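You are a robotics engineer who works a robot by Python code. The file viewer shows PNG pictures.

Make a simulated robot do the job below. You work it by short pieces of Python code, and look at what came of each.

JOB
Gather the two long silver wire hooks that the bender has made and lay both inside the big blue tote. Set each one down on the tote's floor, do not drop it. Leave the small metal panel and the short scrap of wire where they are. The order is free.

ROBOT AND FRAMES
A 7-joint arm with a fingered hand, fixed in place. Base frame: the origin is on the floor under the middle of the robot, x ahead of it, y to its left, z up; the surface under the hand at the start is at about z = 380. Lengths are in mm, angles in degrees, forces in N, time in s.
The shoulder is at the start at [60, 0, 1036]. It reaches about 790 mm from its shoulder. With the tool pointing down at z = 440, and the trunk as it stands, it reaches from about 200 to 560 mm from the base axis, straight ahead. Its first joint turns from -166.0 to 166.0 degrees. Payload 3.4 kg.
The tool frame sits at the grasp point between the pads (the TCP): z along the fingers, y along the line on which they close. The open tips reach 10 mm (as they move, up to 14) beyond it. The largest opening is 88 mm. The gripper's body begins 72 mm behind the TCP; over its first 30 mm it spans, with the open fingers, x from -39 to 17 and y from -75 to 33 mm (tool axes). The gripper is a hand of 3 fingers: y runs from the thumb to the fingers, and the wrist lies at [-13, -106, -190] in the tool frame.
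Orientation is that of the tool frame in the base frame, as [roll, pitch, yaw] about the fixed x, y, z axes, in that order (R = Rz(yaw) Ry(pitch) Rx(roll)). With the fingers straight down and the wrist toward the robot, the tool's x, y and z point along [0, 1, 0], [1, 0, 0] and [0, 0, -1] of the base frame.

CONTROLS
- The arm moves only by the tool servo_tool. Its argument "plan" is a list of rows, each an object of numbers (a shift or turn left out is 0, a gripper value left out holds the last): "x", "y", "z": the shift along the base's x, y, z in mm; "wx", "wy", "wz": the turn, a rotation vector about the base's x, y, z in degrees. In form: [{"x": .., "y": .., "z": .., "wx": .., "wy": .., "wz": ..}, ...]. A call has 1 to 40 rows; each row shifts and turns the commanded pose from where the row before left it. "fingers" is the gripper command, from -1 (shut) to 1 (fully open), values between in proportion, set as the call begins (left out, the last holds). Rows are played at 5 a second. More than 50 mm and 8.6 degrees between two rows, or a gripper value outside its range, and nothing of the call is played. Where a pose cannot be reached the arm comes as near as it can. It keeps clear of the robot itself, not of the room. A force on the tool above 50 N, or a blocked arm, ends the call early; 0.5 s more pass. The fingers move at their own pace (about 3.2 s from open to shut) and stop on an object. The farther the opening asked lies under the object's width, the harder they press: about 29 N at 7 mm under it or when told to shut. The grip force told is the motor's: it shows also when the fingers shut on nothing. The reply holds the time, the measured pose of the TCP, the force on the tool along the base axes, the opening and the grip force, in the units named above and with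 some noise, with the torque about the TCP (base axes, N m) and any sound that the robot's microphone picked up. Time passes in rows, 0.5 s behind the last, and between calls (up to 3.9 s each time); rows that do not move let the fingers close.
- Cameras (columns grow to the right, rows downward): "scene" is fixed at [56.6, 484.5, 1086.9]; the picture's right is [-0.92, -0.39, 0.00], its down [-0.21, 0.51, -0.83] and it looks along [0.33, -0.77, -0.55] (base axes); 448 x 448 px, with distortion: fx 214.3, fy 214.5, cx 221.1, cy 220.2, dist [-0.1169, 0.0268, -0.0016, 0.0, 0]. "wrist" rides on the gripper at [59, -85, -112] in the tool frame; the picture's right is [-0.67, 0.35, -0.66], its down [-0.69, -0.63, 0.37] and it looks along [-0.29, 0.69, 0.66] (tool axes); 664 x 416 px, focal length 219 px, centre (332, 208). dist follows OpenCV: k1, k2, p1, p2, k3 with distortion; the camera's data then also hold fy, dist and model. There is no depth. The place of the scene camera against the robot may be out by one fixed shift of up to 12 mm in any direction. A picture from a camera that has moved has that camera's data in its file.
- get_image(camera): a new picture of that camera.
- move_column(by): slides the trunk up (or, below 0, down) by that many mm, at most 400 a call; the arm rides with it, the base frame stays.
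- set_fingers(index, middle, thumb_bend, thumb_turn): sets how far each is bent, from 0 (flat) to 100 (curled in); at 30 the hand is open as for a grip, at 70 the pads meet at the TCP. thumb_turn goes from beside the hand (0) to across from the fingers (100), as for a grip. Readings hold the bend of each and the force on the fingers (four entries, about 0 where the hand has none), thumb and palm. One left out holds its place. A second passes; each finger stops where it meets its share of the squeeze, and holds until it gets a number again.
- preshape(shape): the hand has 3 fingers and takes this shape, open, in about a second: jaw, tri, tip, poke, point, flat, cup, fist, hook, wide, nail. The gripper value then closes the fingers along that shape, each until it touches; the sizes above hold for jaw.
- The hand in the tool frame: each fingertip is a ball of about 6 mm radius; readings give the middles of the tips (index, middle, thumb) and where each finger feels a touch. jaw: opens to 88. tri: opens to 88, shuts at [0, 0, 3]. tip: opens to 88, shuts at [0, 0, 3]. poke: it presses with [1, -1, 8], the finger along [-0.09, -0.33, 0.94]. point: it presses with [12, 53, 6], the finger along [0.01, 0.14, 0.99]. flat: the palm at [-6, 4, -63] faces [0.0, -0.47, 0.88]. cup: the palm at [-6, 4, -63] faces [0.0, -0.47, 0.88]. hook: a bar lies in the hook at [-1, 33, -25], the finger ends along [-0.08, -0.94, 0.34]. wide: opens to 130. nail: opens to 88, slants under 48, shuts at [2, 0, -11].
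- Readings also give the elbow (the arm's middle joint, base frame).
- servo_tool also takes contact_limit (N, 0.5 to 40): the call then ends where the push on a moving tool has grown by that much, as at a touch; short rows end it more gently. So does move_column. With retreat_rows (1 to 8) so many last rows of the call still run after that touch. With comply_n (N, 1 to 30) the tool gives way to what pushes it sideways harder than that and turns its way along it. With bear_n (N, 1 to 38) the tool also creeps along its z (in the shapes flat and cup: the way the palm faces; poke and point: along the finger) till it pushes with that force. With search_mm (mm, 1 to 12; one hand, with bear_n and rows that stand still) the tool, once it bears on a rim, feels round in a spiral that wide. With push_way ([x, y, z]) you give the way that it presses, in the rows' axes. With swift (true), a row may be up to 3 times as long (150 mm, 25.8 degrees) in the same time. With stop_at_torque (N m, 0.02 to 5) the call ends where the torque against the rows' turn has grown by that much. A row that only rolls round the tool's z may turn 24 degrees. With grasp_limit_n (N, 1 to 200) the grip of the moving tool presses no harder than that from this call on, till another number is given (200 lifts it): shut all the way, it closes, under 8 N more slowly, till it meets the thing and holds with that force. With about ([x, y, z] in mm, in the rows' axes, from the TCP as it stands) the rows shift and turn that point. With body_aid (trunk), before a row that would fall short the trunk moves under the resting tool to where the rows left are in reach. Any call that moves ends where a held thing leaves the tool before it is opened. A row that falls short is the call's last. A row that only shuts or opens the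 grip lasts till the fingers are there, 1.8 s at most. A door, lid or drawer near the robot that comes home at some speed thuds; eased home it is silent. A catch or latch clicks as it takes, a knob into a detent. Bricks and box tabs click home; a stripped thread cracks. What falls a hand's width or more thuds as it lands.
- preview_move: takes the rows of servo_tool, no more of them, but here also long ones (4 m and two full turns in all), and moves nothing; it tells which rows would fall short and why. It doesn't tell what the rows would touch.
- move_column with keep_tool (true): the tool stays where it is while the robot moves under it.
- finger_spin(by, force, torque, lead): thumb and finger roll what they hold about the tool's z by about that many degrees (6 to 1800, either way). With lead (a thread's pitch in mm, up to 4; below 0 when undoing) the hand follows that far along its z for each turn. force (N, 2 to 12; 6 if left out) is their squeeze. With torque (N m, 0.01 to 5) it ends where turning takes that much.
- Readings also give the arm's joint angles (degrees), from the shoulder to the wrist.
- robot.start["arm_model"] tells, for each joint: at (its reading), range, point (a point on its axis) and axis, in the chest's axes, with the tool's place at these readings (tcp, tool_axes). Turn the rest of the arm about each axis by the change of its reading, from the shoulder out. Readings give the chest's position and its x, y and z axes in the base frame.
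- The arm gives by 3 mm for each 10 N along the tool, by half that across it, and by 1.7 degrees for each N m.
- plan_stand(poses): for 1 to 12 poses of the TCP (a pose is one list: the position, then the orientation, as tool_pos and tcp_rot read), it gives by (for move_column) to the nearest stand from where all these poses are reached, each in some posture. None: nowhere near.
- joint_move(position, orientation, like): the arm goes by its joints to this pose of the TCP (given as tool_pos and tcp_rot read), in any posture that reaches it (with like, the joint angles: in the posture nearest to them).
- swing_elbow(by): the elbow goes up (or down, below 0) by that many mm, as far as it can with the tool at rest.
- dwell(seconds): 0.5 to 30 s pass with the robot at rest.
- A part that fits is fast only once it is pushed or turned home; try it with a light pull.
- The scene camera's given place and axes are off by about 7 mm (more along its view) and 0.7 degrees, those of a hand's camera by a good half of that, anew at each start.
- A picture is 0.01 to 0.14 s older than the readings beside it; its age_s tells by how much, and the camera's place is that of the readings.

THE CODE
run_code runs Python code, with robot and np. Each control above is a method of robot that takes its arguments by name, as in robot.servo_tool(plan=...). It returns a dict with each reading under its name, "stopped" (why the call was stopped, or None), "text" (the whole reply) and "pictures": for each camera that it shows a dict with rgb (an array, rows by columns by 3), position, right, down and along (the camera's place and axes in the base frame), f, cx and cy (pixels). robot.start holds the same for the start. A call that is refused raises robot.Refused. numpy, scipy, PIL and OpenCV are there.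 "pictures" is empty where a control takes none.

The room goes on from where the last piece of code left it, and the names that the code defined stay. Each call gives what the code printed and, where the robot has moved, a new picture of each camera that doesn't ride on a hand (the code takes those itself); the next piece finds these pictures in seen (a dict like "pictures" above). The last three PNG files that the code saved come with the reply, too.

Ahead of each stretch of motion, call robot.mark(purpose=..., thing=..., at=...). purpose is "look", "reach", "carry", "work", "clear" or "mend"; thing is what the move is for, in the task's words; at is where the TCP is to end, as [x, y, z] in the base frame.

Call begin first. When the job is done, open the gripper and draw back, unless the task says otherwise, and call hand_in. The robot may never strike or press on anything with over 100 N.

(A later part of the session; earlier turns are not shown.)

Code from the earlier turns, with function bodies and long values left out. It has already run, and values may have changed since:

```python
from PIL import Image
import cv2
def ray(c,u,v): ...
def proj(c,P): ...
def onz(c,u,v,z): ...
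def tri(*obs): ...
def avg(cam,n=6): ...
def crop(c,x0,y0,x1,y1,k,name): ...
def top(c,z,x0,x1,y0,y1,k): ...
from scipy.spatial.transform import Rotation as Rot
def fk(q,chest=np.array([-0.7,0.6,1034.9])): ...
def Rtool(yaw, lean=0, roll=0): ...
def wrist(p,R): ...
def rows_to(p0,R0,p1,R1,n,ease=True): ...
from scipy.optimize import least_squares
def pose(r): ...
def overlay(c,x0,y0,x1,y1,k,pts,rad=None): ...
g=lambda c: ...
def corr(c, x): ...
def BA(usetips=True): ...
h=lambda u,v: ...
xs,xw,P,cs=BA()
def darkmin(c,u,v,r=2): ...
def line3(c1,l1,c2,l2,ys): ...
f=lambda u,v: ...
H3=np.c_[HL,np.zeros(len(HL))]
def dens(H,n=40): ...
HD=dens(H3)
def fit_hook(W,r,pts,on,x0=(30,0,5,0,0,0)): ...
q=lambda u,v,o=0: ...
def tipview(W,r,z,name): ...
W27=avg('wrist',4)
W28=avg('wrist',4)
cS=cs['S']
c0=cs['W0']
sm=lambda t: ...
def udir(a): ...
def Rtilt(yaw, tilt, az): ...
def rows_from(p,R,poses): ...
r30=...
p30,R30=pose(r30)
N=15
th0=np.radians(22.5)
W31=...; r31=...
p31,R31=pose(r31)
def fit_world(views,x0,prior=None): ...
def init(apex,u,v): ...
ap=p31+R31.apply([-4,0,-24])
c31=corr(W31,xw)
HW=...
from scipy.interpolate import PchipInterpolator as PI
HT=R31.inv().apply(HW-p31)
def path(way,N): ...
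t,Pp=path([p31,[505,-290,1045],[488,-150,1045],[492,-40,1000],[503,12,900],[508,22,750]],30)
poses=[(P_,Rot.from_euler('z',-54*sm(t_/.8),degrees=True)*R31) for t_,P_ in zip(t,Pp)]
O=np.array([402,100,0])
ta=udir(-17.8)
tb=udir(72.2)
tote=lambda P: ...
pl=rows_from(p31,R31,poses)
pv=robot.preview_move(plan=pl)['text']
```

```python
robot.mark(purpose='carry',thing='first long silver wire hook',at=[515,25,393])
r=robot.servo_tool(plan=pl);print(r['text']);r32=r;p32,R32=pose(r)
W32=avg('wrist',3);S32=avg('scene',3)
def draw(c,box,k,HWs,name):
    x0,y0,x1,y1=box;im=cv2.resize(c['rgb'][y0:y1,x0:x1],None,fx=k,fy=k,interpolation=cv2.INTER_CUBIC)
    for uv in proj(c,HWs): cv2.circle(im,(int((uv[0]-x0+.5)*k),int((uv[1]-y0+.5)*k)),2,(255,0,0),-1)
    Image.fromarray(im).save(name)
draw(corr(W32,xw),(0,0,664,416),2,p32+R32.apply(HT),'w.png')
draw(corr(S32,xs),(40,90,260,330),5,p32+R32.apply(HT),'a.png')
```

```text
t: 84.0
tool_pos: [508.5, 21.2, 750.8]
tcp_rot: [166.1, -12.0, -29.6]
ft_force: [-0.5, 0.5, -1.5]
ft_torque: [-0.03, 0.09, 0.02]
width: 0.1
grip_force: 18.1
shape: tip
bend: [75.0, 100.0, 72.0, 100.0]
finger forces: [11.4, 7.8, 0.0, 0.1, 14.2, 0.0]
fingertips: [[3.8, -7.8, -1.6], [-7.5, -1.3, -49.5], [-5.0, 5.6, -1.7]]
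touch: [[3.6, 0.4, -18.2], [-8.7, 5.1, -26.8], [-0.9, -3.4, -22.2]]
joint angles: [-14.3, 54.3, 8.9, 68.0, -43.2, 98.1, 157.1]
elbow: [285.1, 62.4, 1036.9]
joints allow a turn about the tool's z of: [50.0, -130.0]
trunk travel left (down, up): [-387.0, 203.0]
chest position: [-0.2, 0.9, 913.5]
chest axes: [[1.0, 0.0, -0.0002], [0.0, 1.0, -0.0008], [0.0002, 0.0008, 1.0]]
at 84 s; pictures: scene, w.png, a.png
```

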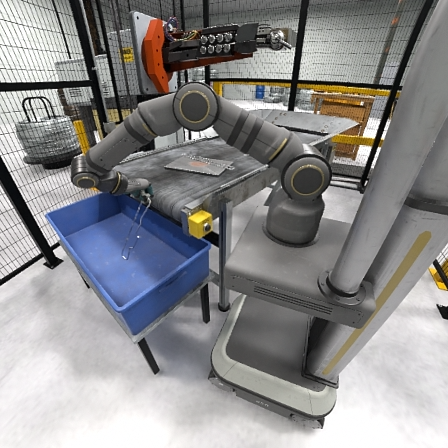

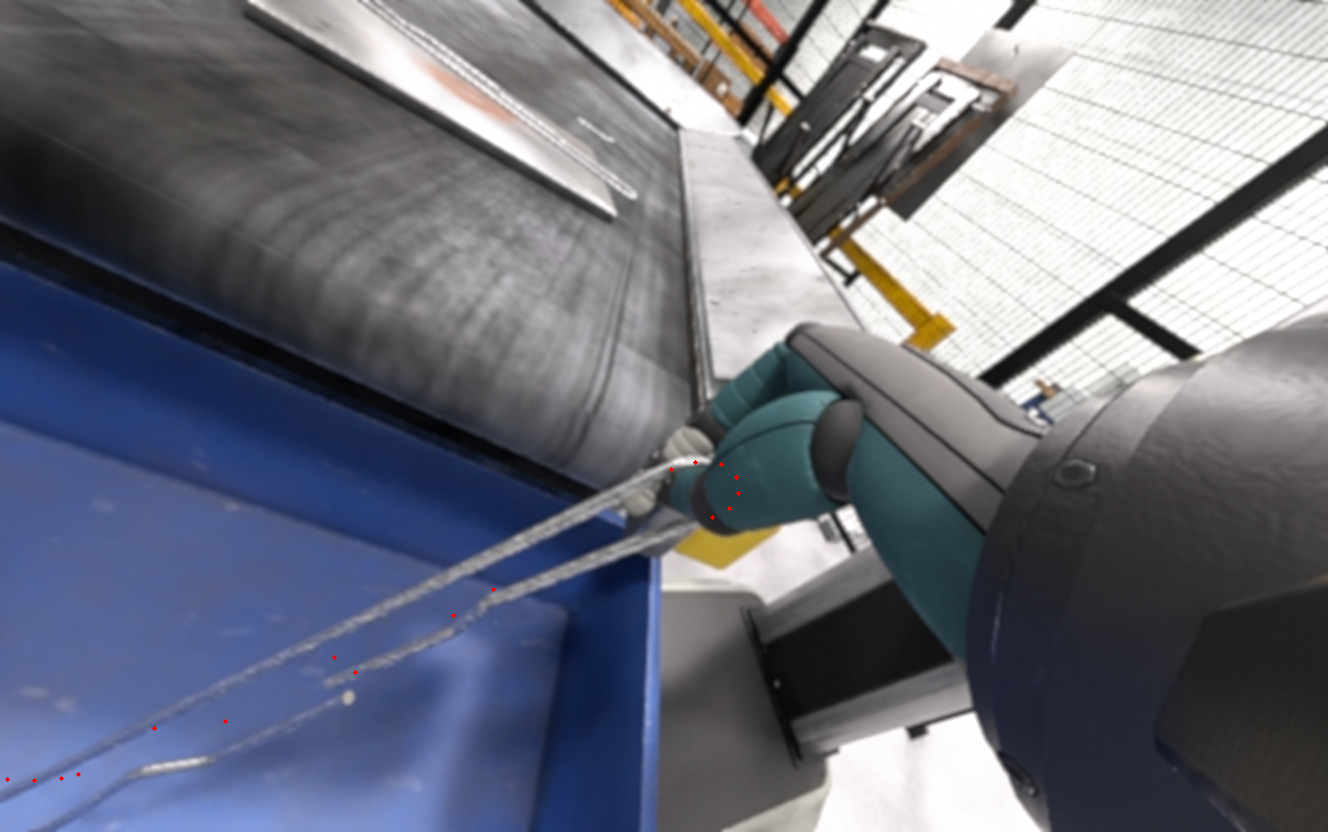

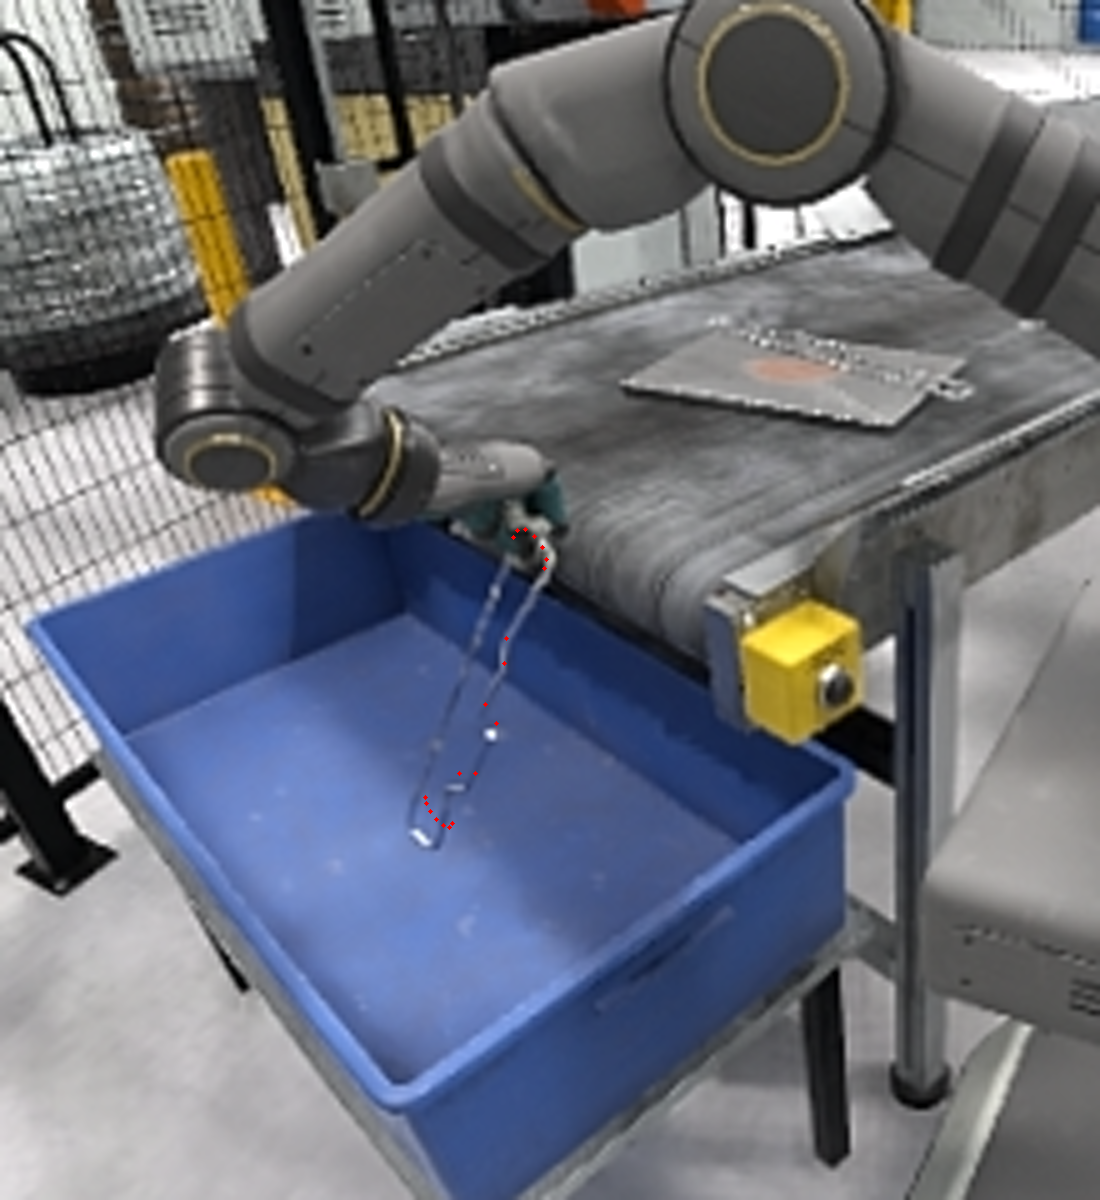

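```python
from scipy.spatial.transform import RotationSpline, Slerp
c32=corr(W32,xw);f5=lambda u,v:(40+u/5-.5,90+v/5-.5)
ap=p32+R32.apply([-10,5,-28])
x32,HW=fit_world([(c32,{0:h(328,683),19:h(348,698),18:h(212,760),17:h(135,773),2:h(490,602)},[h(0,797),h(400,600),h(640,484),h(670,535)]),(cS,{13:f5(427,846),19:f5(490,735)},[f5(437,745),f5(495,590)])],init(ap,[.55,.1,-.83],[-.8,.2,-.5]),ap)
HT=R32.inv().apply(HW-p32)
TP=lambda a,b,z:O+a*ta+b*tb+[0,0,z]
keys=[(p32,R32),(TP(120,-40,655),Rot.from_rotvec(udir(-25-90)*np.radians(8))*R32),(TP(85,-42,595),Rtool(-18,18,-6)),(TP(108,-40,500),Rtool(-8,13,-1)),(TP(128,-38,410),Rtool(-5,9,0))]
zk=-np.array([k[0][2] for k in keys]);fP=PI(zk,np.array([k[0] for k in keys]));fR=Slerp(zk,Rot.concatenate([k[1] for k in keys]))
for P_,R_ in keys:print(tote(P_),'end if rigid',tote(P_+R_.apply(HT[13])),'wrist',tote(wrist(P_,R_)),np.linalg.norm(wrist(P_,R_)-[60,0,914]).round(),'cam',tote(P_+R_.apply([59,-85,-112])))
zs=[744,730,712,694,678,664,652,641,630,618,606,594,582,572]
pl=rows_from(p32,R32,[(fP(-z),fR(-z)) for z in zs+[560,540,520,500,480,460,440,425,415,410]])
print(robot.preview_move(plan=pl+[dict(z=-18)])['text'])
print('floor marks',tri((c32,*h(103,506)),(cS,138.7,236.2)),tri((c32,*h(35,692)),(cS,132.7,274.3)),'corner',tote(onz(c32,*h(568,612),383)),'rim corner',tote(onz(c32,*h(648,700),548)))
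```

```text
rms 0.47 near [492.2  29.4 771.7] far [682.7  45.1 453. ] lowest 450.9 u [ 0.52  0.04 -0.85] v [-0.84  0.18 -0.5 ]
[125.0, -42.0, 751.0] end if rigid [284.0, 34.0, 453.0] wrist [111.0, 112.0, 904.0] 512.0 cam [186.0, 57.0, 849.0]
[120.0, -40.0, 655.0] end if rigid [318.0, 31.0, 381.0] wrist [85.0, 117.0, 802.0] 507.0 cam [167.0, 61.0, 759.0]
[85.0, -42.0, 595.0] end if rigid [245.0, 111.0, 329.0] wrist [14.0, 82.0, 760.0] 446.0 cam [107.0, 55.0, 710.0]
[108.0, -40.0, 500.0] end if rigid [213.0, 157.0, 236.0] wrist [35.0, 58.0, 680.0] 480.0 cam [125.0, 51.0, 621.0]
[128.0, -38.0, 410.0] end if rigid [203.0, 164.0, 140.0] wrist [63.0, 56.0, 596.0] 543.0 cam [149.0, 54.0, 530.0]
every row is in reach
fingertips at the last pose, as now bent (base frame): [[516.0, 33.0, 394.0], [497.0, 27.0, 439.0], [506.0, 21.0, 392.0]]
floor marks (array([ 710.2, -104.1,  460.5]), [13.2, 13.2]) (array([754.6, -52.7, 232.3]), [27.0, 27.0]) corner [1.0, -184.0, 383.0] rim corner [-7.0, -55.0, 548.0]
at 84 s; pictures: scene
```

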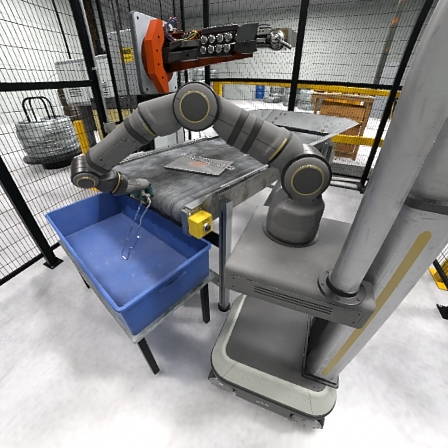

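```python
keys[-2]=(TP(112,-40,500),Rtool(-8,12,-1));keys[-1]=(TP(138,-38,410),Rtool(-5,8,0))
fP=PI(zk,np.array([k[0] for k in keys]));fR=Slerp(zk,Rot.concatenate([k[1] for k in keys]))
r=robot.servo_tool(plan=rows_from(p32,R32,[(fP(-z),fR(-z)) for z in zs]));print(r['text']);r33=r;p33,R33=pose(r)
W33=avg('wrist',3);S33=avg('scene',3)
Image.fromarray(W33['rgb']).resize((1328,832),Image.LANCZOS).save('w.png')
crop(S33,40,130,240,330,5,'a.png')
```

```text
t: 87.4
tool_pos: [472.9, 35.3, 570.2]
tcp_rot: [175.1, -16.7, -14.1]
ft_force: [-0.3, -0.8, -1.1]
ft_torque: [0.0, 0.0, 0.01]
width: 0.1
grip_force: 18.4
shape: tip
bend: [76.0, 100.0, 73.0, 100.0]
finger forces: [0.1, 5.1, 0.1, 0.0, 10.4, 0.0]
fingertips: [[3.9, -9.6, -2.6], [-8.0, -1.8, -50.0], [-5.3, 6.0, -1.2]]
touch: [-, [-5.8, -0.2, -27.9], [-2.6, -2.8, -24.1]]
joint angles: [-31.0, 63.0, -8.7, 91.2, -42.2, 53.7, 170.2]
elbow: [275.5, 121.0, 1000.5]
joints allow a turn about the tool's z of: [100.0, -70.0]
trunk travel left (down, up): [-387.0, 203.0]
chest position: [0.5, 1.1, 911.6]
chest axes: [[1.0, 0.0, 0.0], [0.0, 1.0, -0.0009], [0.0, 0.0009, 1.0]]
at 87 s; pictures: scene, w.png, a.png
```

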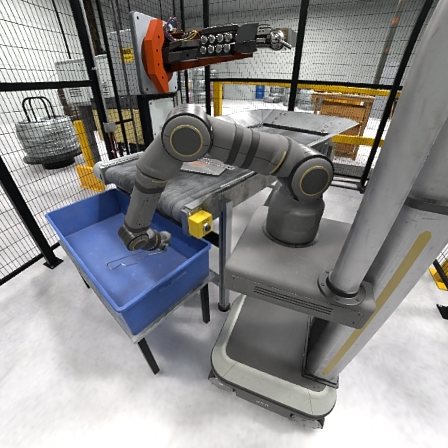

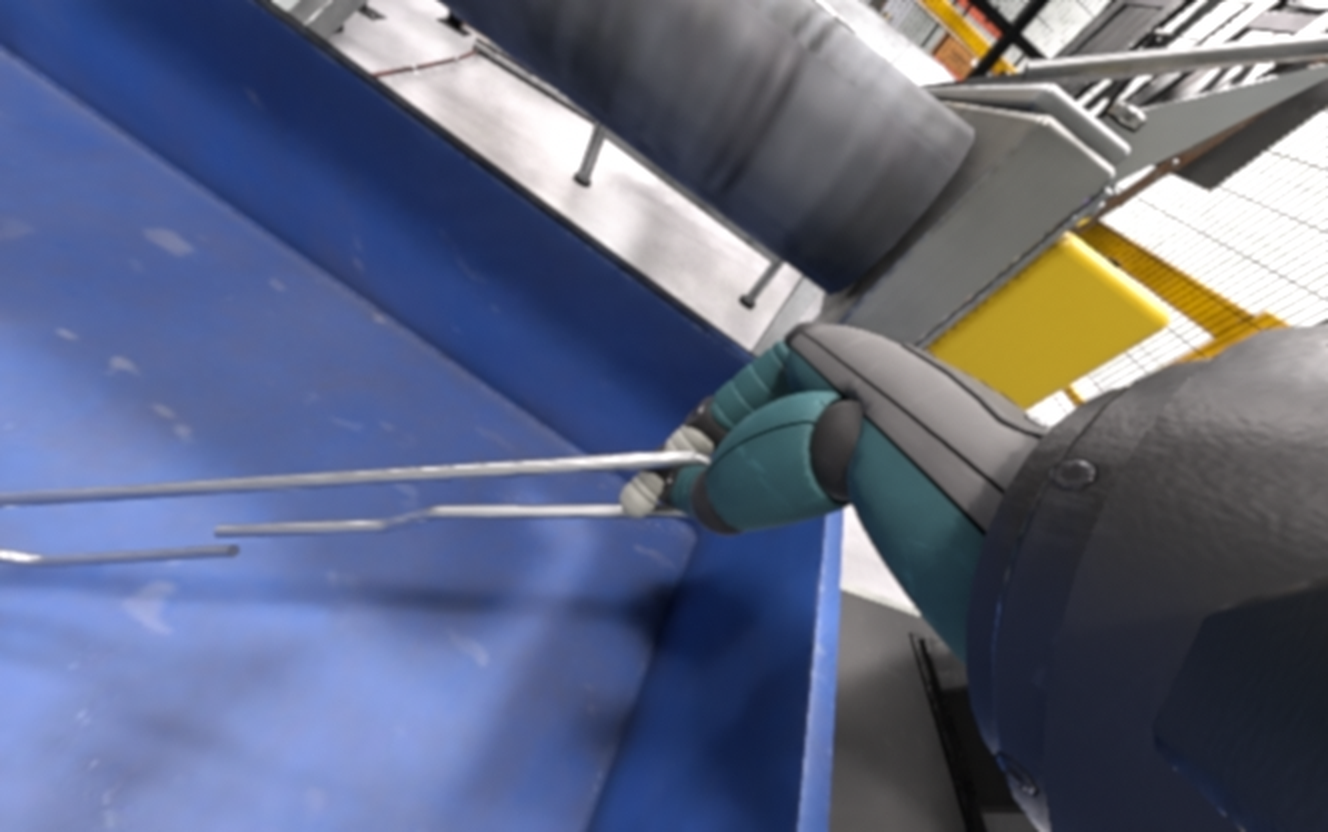

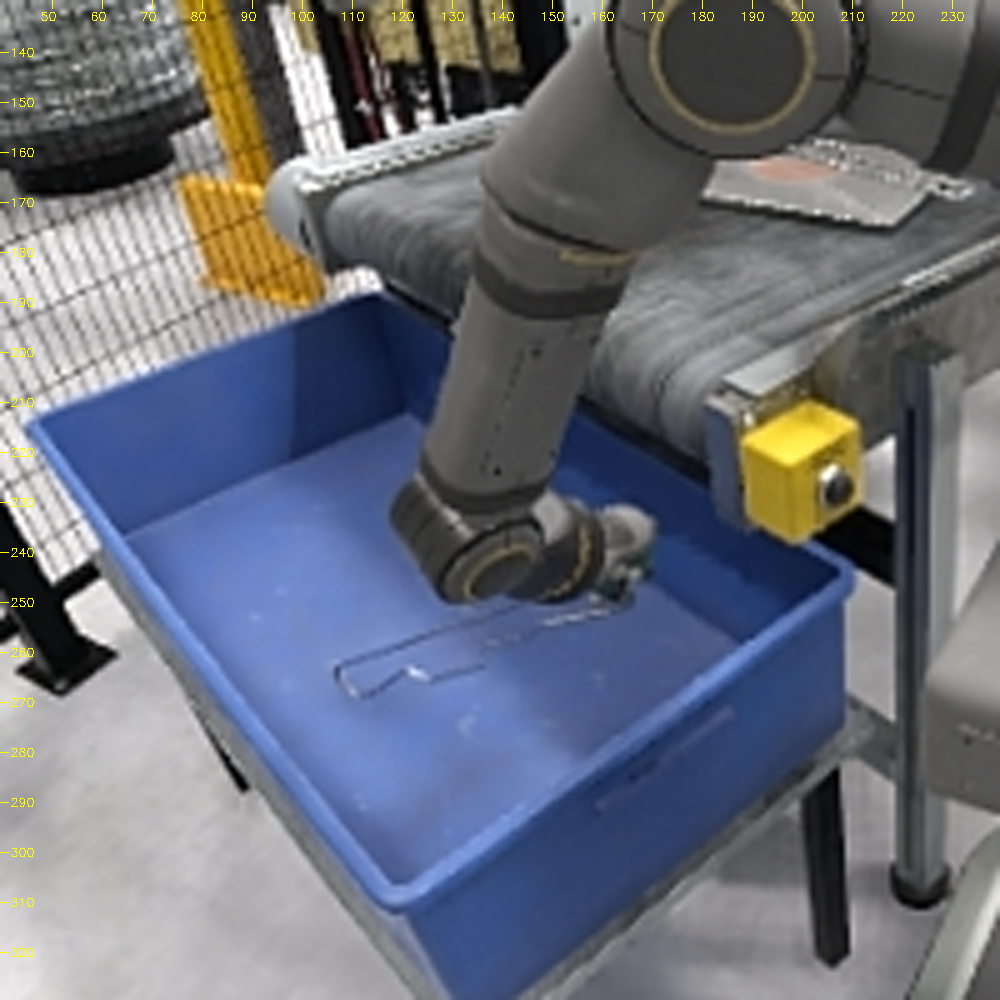

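```python
c33=corr(W33,xw);f5=lambda u,v:(40+u/5-.5,130+v/5-.5)
ap=p33+R33.apply([-14,3,-18])
x33,HW=fit_world([(c33,{0:h(216,531),19:h(236,550),18:h(35,560),1:h(385,524),2:h(430,513)},[h(0,500),h(300,481),h(640,461),h(600,511),h(500,512)]),(cS,{13:f5(340,680),18:f5(425,678),17:f5(408,672)},[f5(400,645),f5(500,610),f5(580,615)])],init(ap,[.82,.1,-.55],[-.55,0,-.83]),ap)
HT=R33.inv().apply(HW-p33);print(HT[[3,4,5,6,7,8,9]].round().tolist(),tote(HW[13]))
print(tri((c33,*h(148,605)),(cS,132.7,274.3),(c0,231,233.3)),tri((c33,*h(168,241)),(cS,138.7,236.2),(c0,303.3,242.5)))
print('near rim',tote(onz(c33,*h(815,650),548)),'floor corner',tote(onz(c33,*h(697,535),383)))
```

```text
rms 0.54 near [451.   36.4 586.4] far [765.9  81.7 394.2] lowest 386.2 u [ 0.85  0.12 -0.51] v [-0.51 -0.03 -0.86]
[[-18.0, 2.0, -1.0], [-22.0, 5.0, -6.0], [-21.0, 6.0, -14.0], [-16.0, 6.0, -21.0], [-9.0, 4.0, -25.0], [-1.0, 1.0, -25.0], [5.0, -2.0, -20.0]] [352.0, 94.0, 394.0]
(array([640.1,  62.8, 381.2]), [2.6, 0.8, 2.0]) (array([ 793.6, -158.9,  382.2]), [3.1, 1.5, 1.7])
near rim [-5.0, -38.0, 548.0] floor corner [-1.0, -182.0, 383.0]
at 87 s; pictures: none, as the robot has not moved
```

```python
Rf=Rtool(-11,8,-3)
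t,Pp=path([p33,TP(112,-47,500),TP(138,-56,402)],12)
fR=Slerp([0,1],Rot.concatenate([R33,Rf]))
pl=rows_from(p33,R33,[(P_,fR(min(1,t_*1.2))) for t_,P_ in zip(t,Pp)])
print(tote(wrist(TP(138,-56,388),Rf)),np.linalg.norm(wrist(TP(138,-56,388),Rf)-[60,0,912]))
pv=robot.preview_move(plan=pl+[dict(z=-16)])['text'];print(pv)
if 'every row' in pv:
    r=robot.servo_tool(plan=pl);print(r['text'])
    if r['stopped'] is None and r['ft_force'][2]<2:
        r=robot.servo_tool(plan=[dict(z=-3)]*3+[dict(z=-2)]*5,contact_limit=2.5);print(r['text'])
    r34=r;p34,R34=pose(r)
    W34=avg('wrist',3);S34=avg('scene',3)
    Image.fromarray(W34['rgb']).resize((1328,832),Image.LANCZOS).save('w.png')
    crop(S34,40,150,240,350,5,'a.png')
```

```text
[85.0, 54.0, 569.0] 571.9107558515865
every row is in reach
fingertips at the last pose, as now bent (base frame): [[521.0, 12.0, 390.0], [502.0, 9.0, 435.0], [510.0, -2.0, 388.0]]
t: 90.4
tool_pos: [516.9, 1.9, 403.3]
tcp_rot: [177.3, -8.0, -10.5]
ft_force: [-0.2, -0.1, 0.6]
ft_torque: [0.07, -0.21, 0.07]
width: 0.1
grip_force: 18.1
shape: tip
bend: [78.0, 100.0, 76.0, 100.0]
finger forces: [27.1, 8.2, 0.0, 0.1, 33.2, 0.0]
fingertips: [[5.8, -12.9, -5.3], [-8.0, -1.8, -50.0], [-3.4, 5.8, -2.5]]
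touch: [[1.9, -1.0, -19.1], [-5.2, -1.1, -29.6], [-3.5, -0.7, -7.2]]
joint angles: [-19.0, 104.9, -8.1, 38.7, -35.3, 57.8, 148.1]
elbow: [292.3, 73.2, 816.6]
joints allow a turn about the tool's z of: [10.0, -60.0]
trunk travel left (down, up): [-387.0, 203.0]
chest position: [0.5, 1.0, 911.6]
chest axes: [[1.0, 0.0, 0.0], [0.0, 1.0, -0.0008], [0.0, 0.0008, 1.0]]
t: 92.2
tool_pos: [518.2, 3.2, 392.2]
tcp_rot: [177.4, -8.2, -10.4]
ft_force: [-1.3, 0.2, 2.8]
ft_torque: [0.09, -0.35, 0.06]
width: 0.1
grip_force: 18.2
shape: tip
bend: [78.0, 100.0, 79.0, 100.0]
finger forces: [29.1, 9.8, 0.0, 0.0, 34.7, 0.0]
fingertips: [[3.9, -13.9, -5.4], [-8.0, -1.8, -50.0], [-3.9, 5.5, -2.0]]
touch: [[3.1, -1.2, -19.8], [-6.2, 1.0, -29.2], [-1.1, -4.0, -23.3]]
joint angles: [-18.2, 110.7, -7.8, 29.5, -34.7, 60.7, 146.4]
elbow: [280.7, 68.8, 789.4]
joints allow a turn about the tool's z of: [0.0, -60.0]
trunk travel left (down, up): [-386.0, 204.0]
chest position: [0.2, 1.0, 911.5]
chest axes: [[1.0, 0.0, 0.0004], [0.0, 1.0, -0.0007], [-0.0004, 0.0007, 1.0]]
stopped in row 7: the force on the tool changed by as much as was asked; the commanded pose now lies on the row's line, as far along as the tool got
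at 92 s; pictures: scene, w.png, a.png
```

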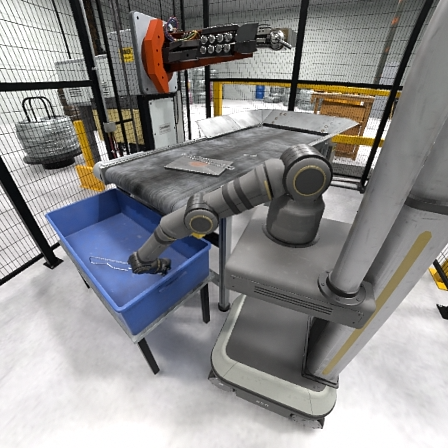

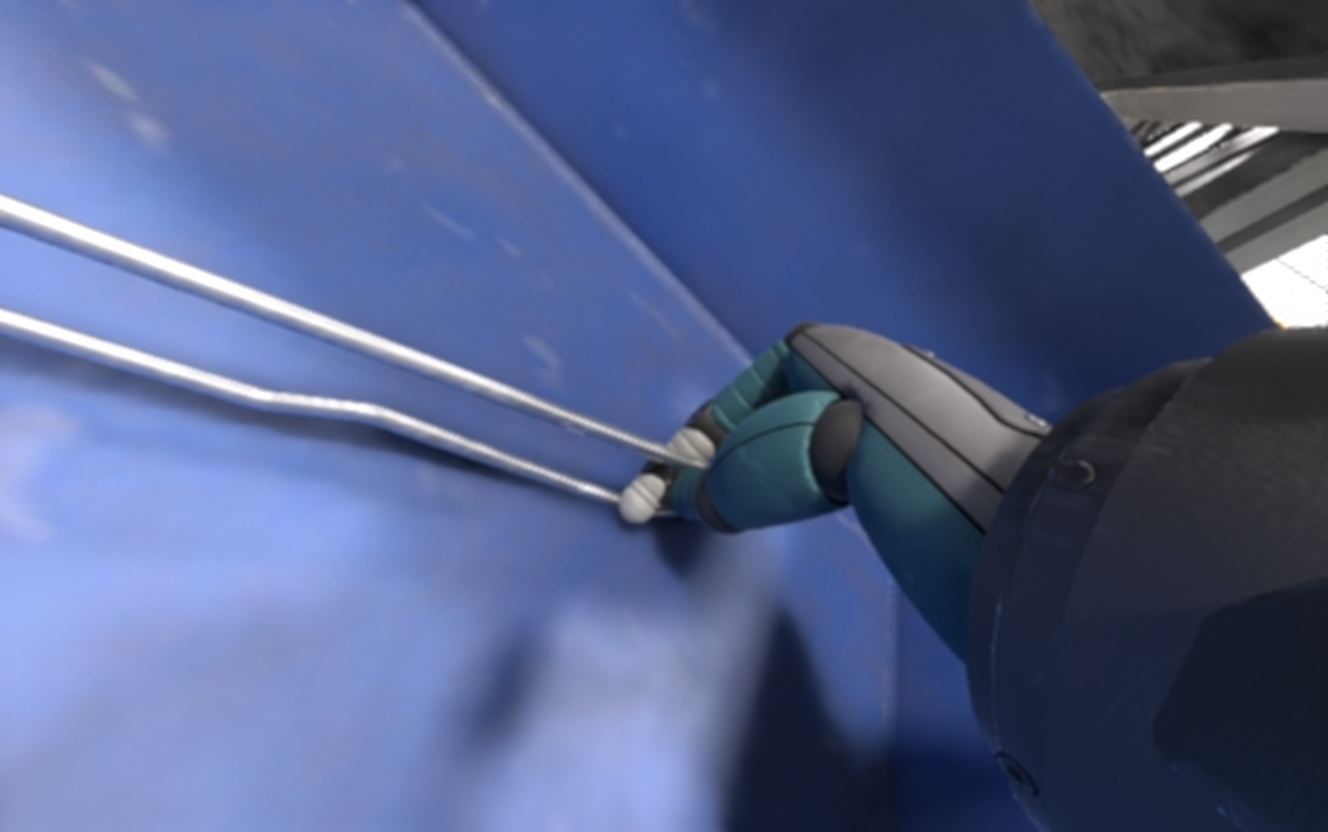

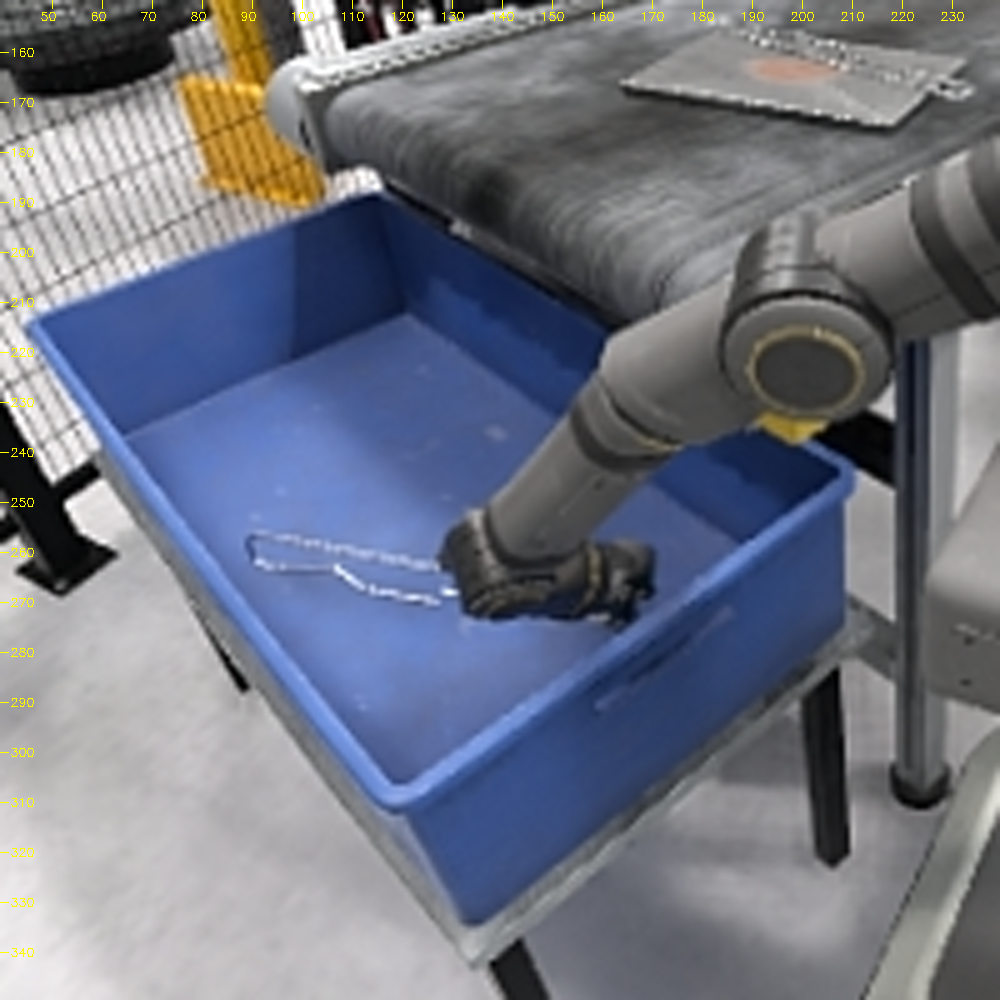

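```python
robot.mark(purpose='clear',thing='first long silver wire hook',at=[490,20,780])
r=robot.servo_tool(plan=[{}]*5,fingers=0.6);print(r['text']);r35=r;p35,R35=pose(r)
W35=avg('wrist',3);S35=avg('scene',3)
Image.fromarray(W35['rgb']).resize((1328,832),Image.LANCZOS).save('w.png')
crop(S35,40,150,240,350,5,'a.png')
Image.fromarray(np.hstack([top(corr(W27,xw),716,330,490,-530,-410,5),top(corr(W28,xw),716,330,490,-530,-410,5),top(c31,716,330,490,-530,-410,5)])).save('t.png')
```

```text
t: 95.1
tool_pos: [517.4, 4.3, 394.5]
tcp_rot: [177.7, -7.6, -10.5]
ft_force: [-0.7, 1.3, 8.1]
mean force: [-0.19, 0.22, 4.08]
ft_torque: [0.35, -0.03, 0.04]
width: 65.7
grip_force: 0.1
shape: tip
bend: [38.0, 93.0, 40.0, 100.0]
finger forces: [0.1, 0.0, 0.0, 0.1, 8.4, 0.1]
fingertips: [[-0.7, 40.8, 2.3], [-8.5, -2.0, -40.1], [1.3, -40.1, 1.6]]
touch: [-, -, [-4.2, -42.5, 7.8]]
joint angles: [-18.2, 109.6, -7.7, 31.1, -34.7, 60.2, 146.3]
elbow: [283.8, 68.5, 797.9]
joints allow a turn about the tool's z of: [0.0, -60.0]
trunk travel left (down, up): [-386.0, 204.0]
chest position: [-0.8, 0.4, 913.1]
chest axes: [[1.0, 0.0, 0.0007], [0.0, 1.0, -0.0008], [-0.0007, 0.0008, 1.0]]
at 95 s; pictures: scene, w.png, a.png, t.png
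```

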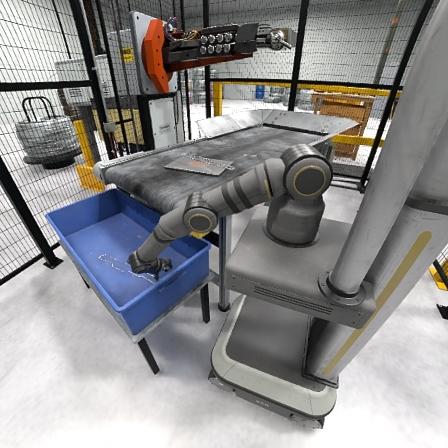

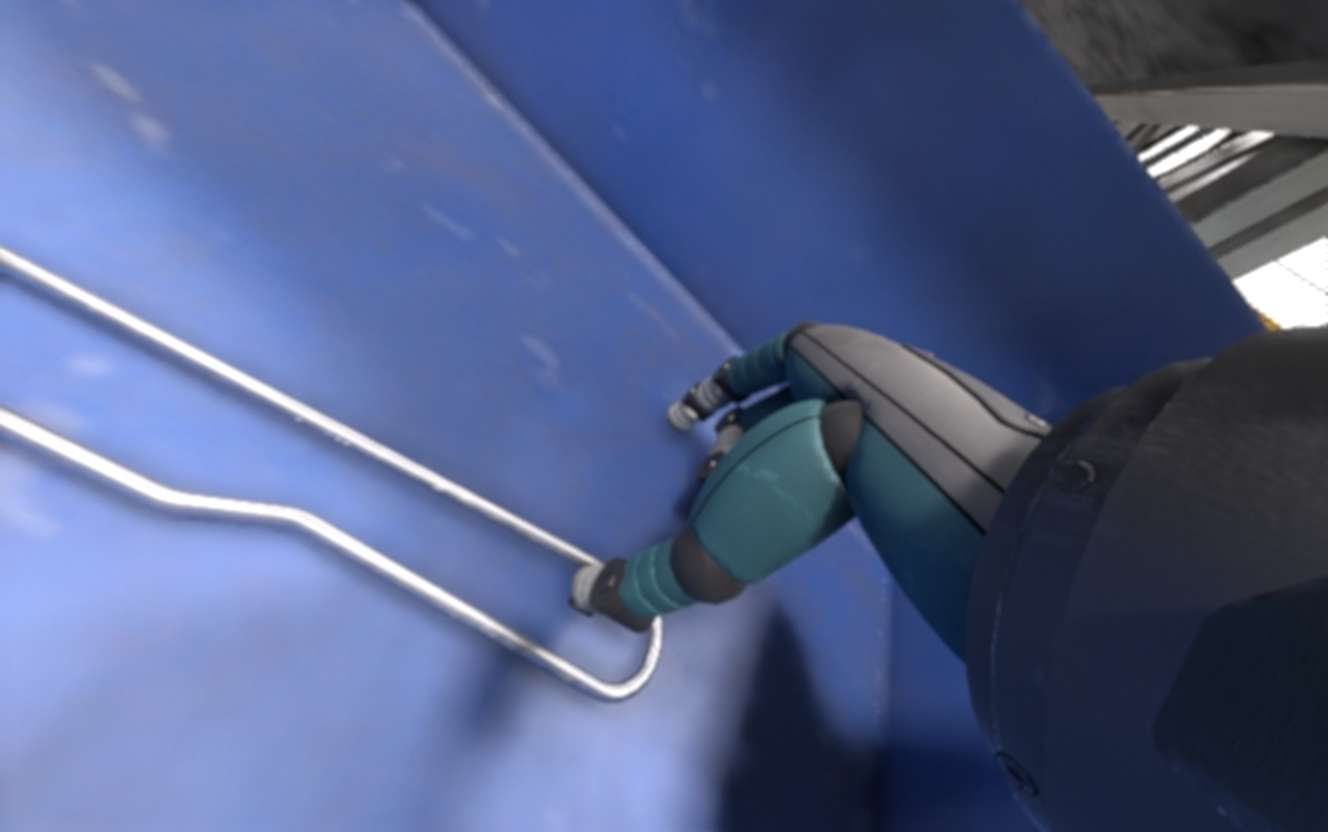

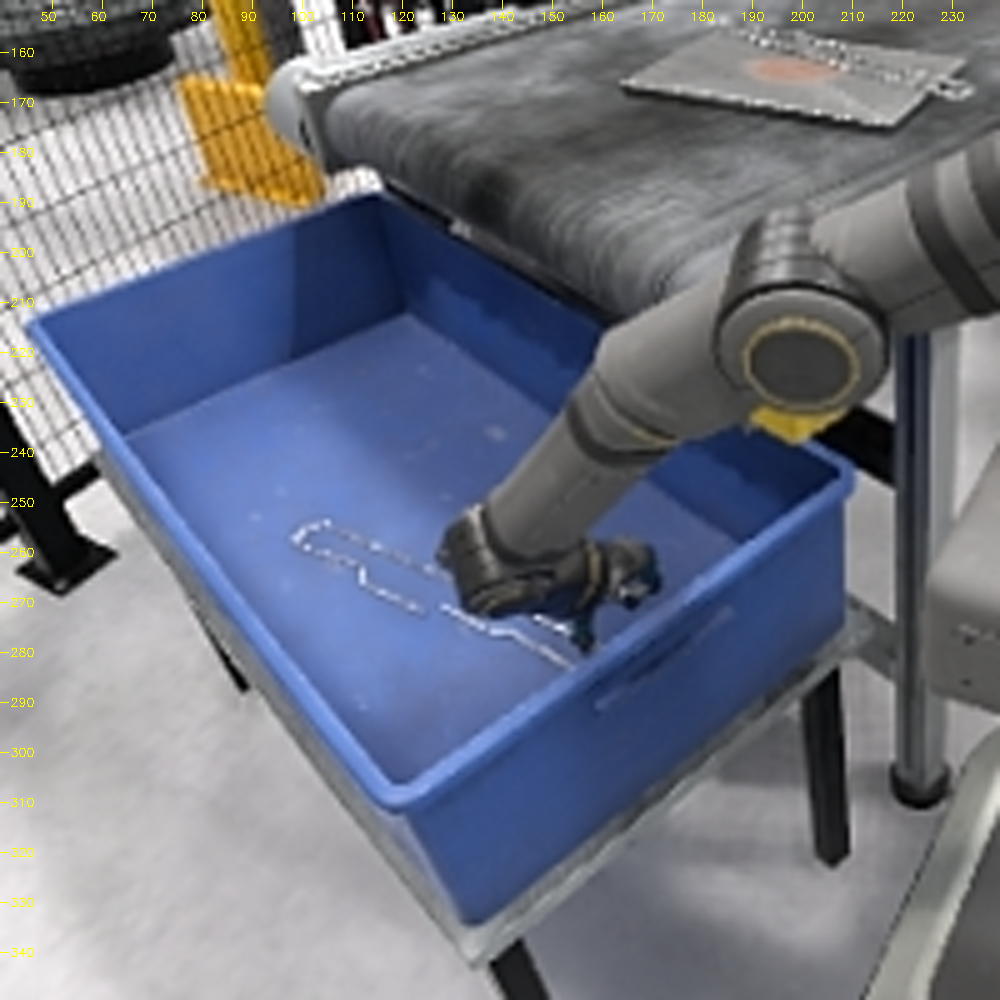

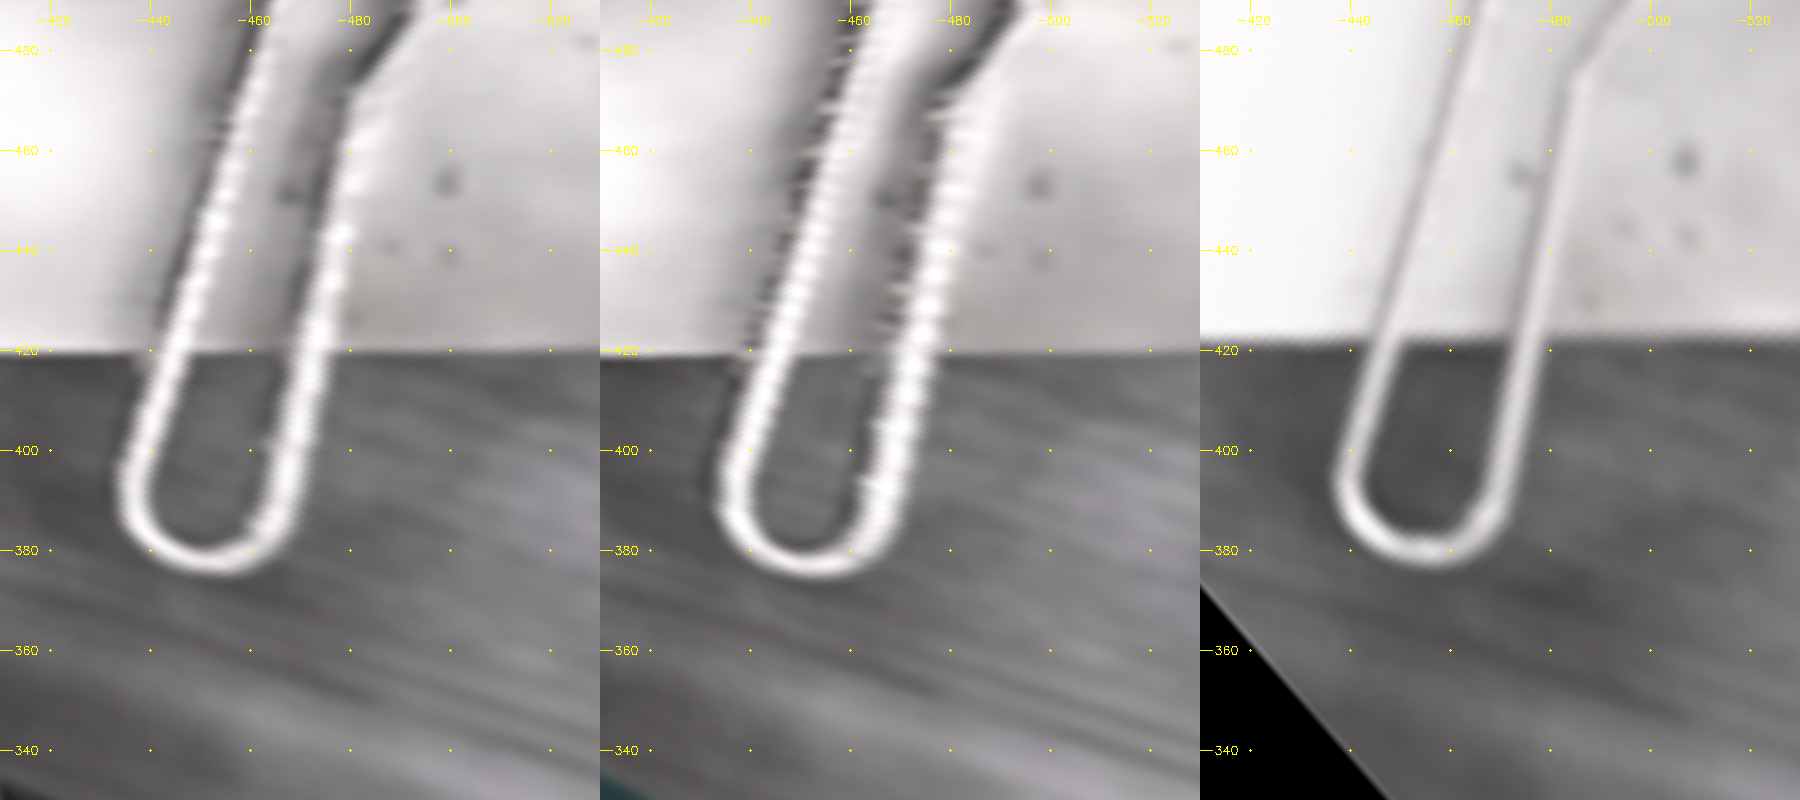

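```python
G2=np.array([402,-439,740.]);RG2=Rtool(-12,0)
t,Pp=path([p35,p35+[0,0,30],TP(122,-48,520)],6)
fR=Slerp([0,1],Rot.concatenate([R35,Rtool(-8,6,-1)]))
posesA=[(P_,fR(t_)) for t_,P_ in zip(t,Pp)]
t,Pp=path([posesA[-1][0],TP(118,-46,680),[482,-40,775],[455,-220,785],[410,-410,765],G2],26)
fR2=Slerp([0,1],Rot.concatenate([posesA[-1][1],RG2]))
posesB=[(P_,fR2(t_)) for t_,P_ in zip(t,Pp)]
pl=rows_from(p35,R35,posesA+posesB);print(max(np.linalg.norm([q['x'],q['y'],q['z']]) for q in pl))
pv=robot.preview_move(plan=pl)['text'];print(pv)
if 'every row' in pv:
    robot.mark(purpose='clear',thing='first long silver wire hook',at=posesA[-1][0].tolist())
    r=robot.servo_tool(plan=pl[:6]);print(r['tool_pos'],r['ft_force'],r['stopped'],r['finger forces'])
    W36=avg('wrist',2);r36=r
    if r['stopped'] is None and max(r['finger forces'])<.4:
        robot.mark(purpose='reach',thing='second long silver wire hook',at=[402,-439,710])
        r=robot.servo_tool(plan=rows_from(*pose(r),posesB),fingers=-0.66);print(r['text']);r37=r
        W37=avg('wrist',4);tipview(W37,r37,716,'t.png')
        S37=avg('scene',4);crop(S37,40,150,240,350,5,'a.png')
        Image.fromarray(np.hstack([top(corr(W36,xw),386,380,1000,-250,250,1.4),top(corr(S37,xs),386,380,1000,-250,250,1.4)])).save('t2.png')
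```

```text
37.66840533225673
every row is in reach
fingertips at the last pose, as now bent (base frame): [[393.0, -481.0, 734.0], [394.0, -435.0, 776.0], [410.0, -402.0, 734.0]]
[501.9, 16.1, 519.0] [-0.7, 0.0, 0.6] None [0.0, 0.0, 0.0, 0.0, 0.0, 0.0]
t: 103.0
tool_pos: [402.7, -440.7, 738.1]
tcp_rot: [-179.9, 0.0, -12.0]
ft_force: [0.0, -0.3, 0.2]
ft_torque: [-0.01, -0.02, 0.01]
width: 15.8
grip_force: 0.1
shape: tip
bend: [63.0, 93.0, 63.0, 100.0]
finger forces: [0.0, 0.0, 0.0, 0.0, 0.0, 0.0]
fingertips: [[-0.5, 11.9, 2.9], [-7.2, -3.5, -39.2], [0.0, -14.3, 1.7]]
joint angles: [30.2, 46.6, -19.6, 79.0, -27.7, 40.0, 79.3]
elbow: [234.5, -112.9, 1067.2]
joints allow a turn about the tool's z of: [50.0, -130.0]
trunk travel left (down, up): [-386.0, 204.0]
chest position: [-0.4, 0.7, 912.6]
chest axes: [[1.0, 0.0, 0.0002], [0.0, 1.0, 0.0001], [-0.0002, -0.0001, 1.0]]
[ 399.7 -452.2  735.2]
[ 396.4 -435.8  777.3]
[ 405.7 -426.7  736.4]
at 103 s; pictures: scene, t.png, a.png, t2.png
```

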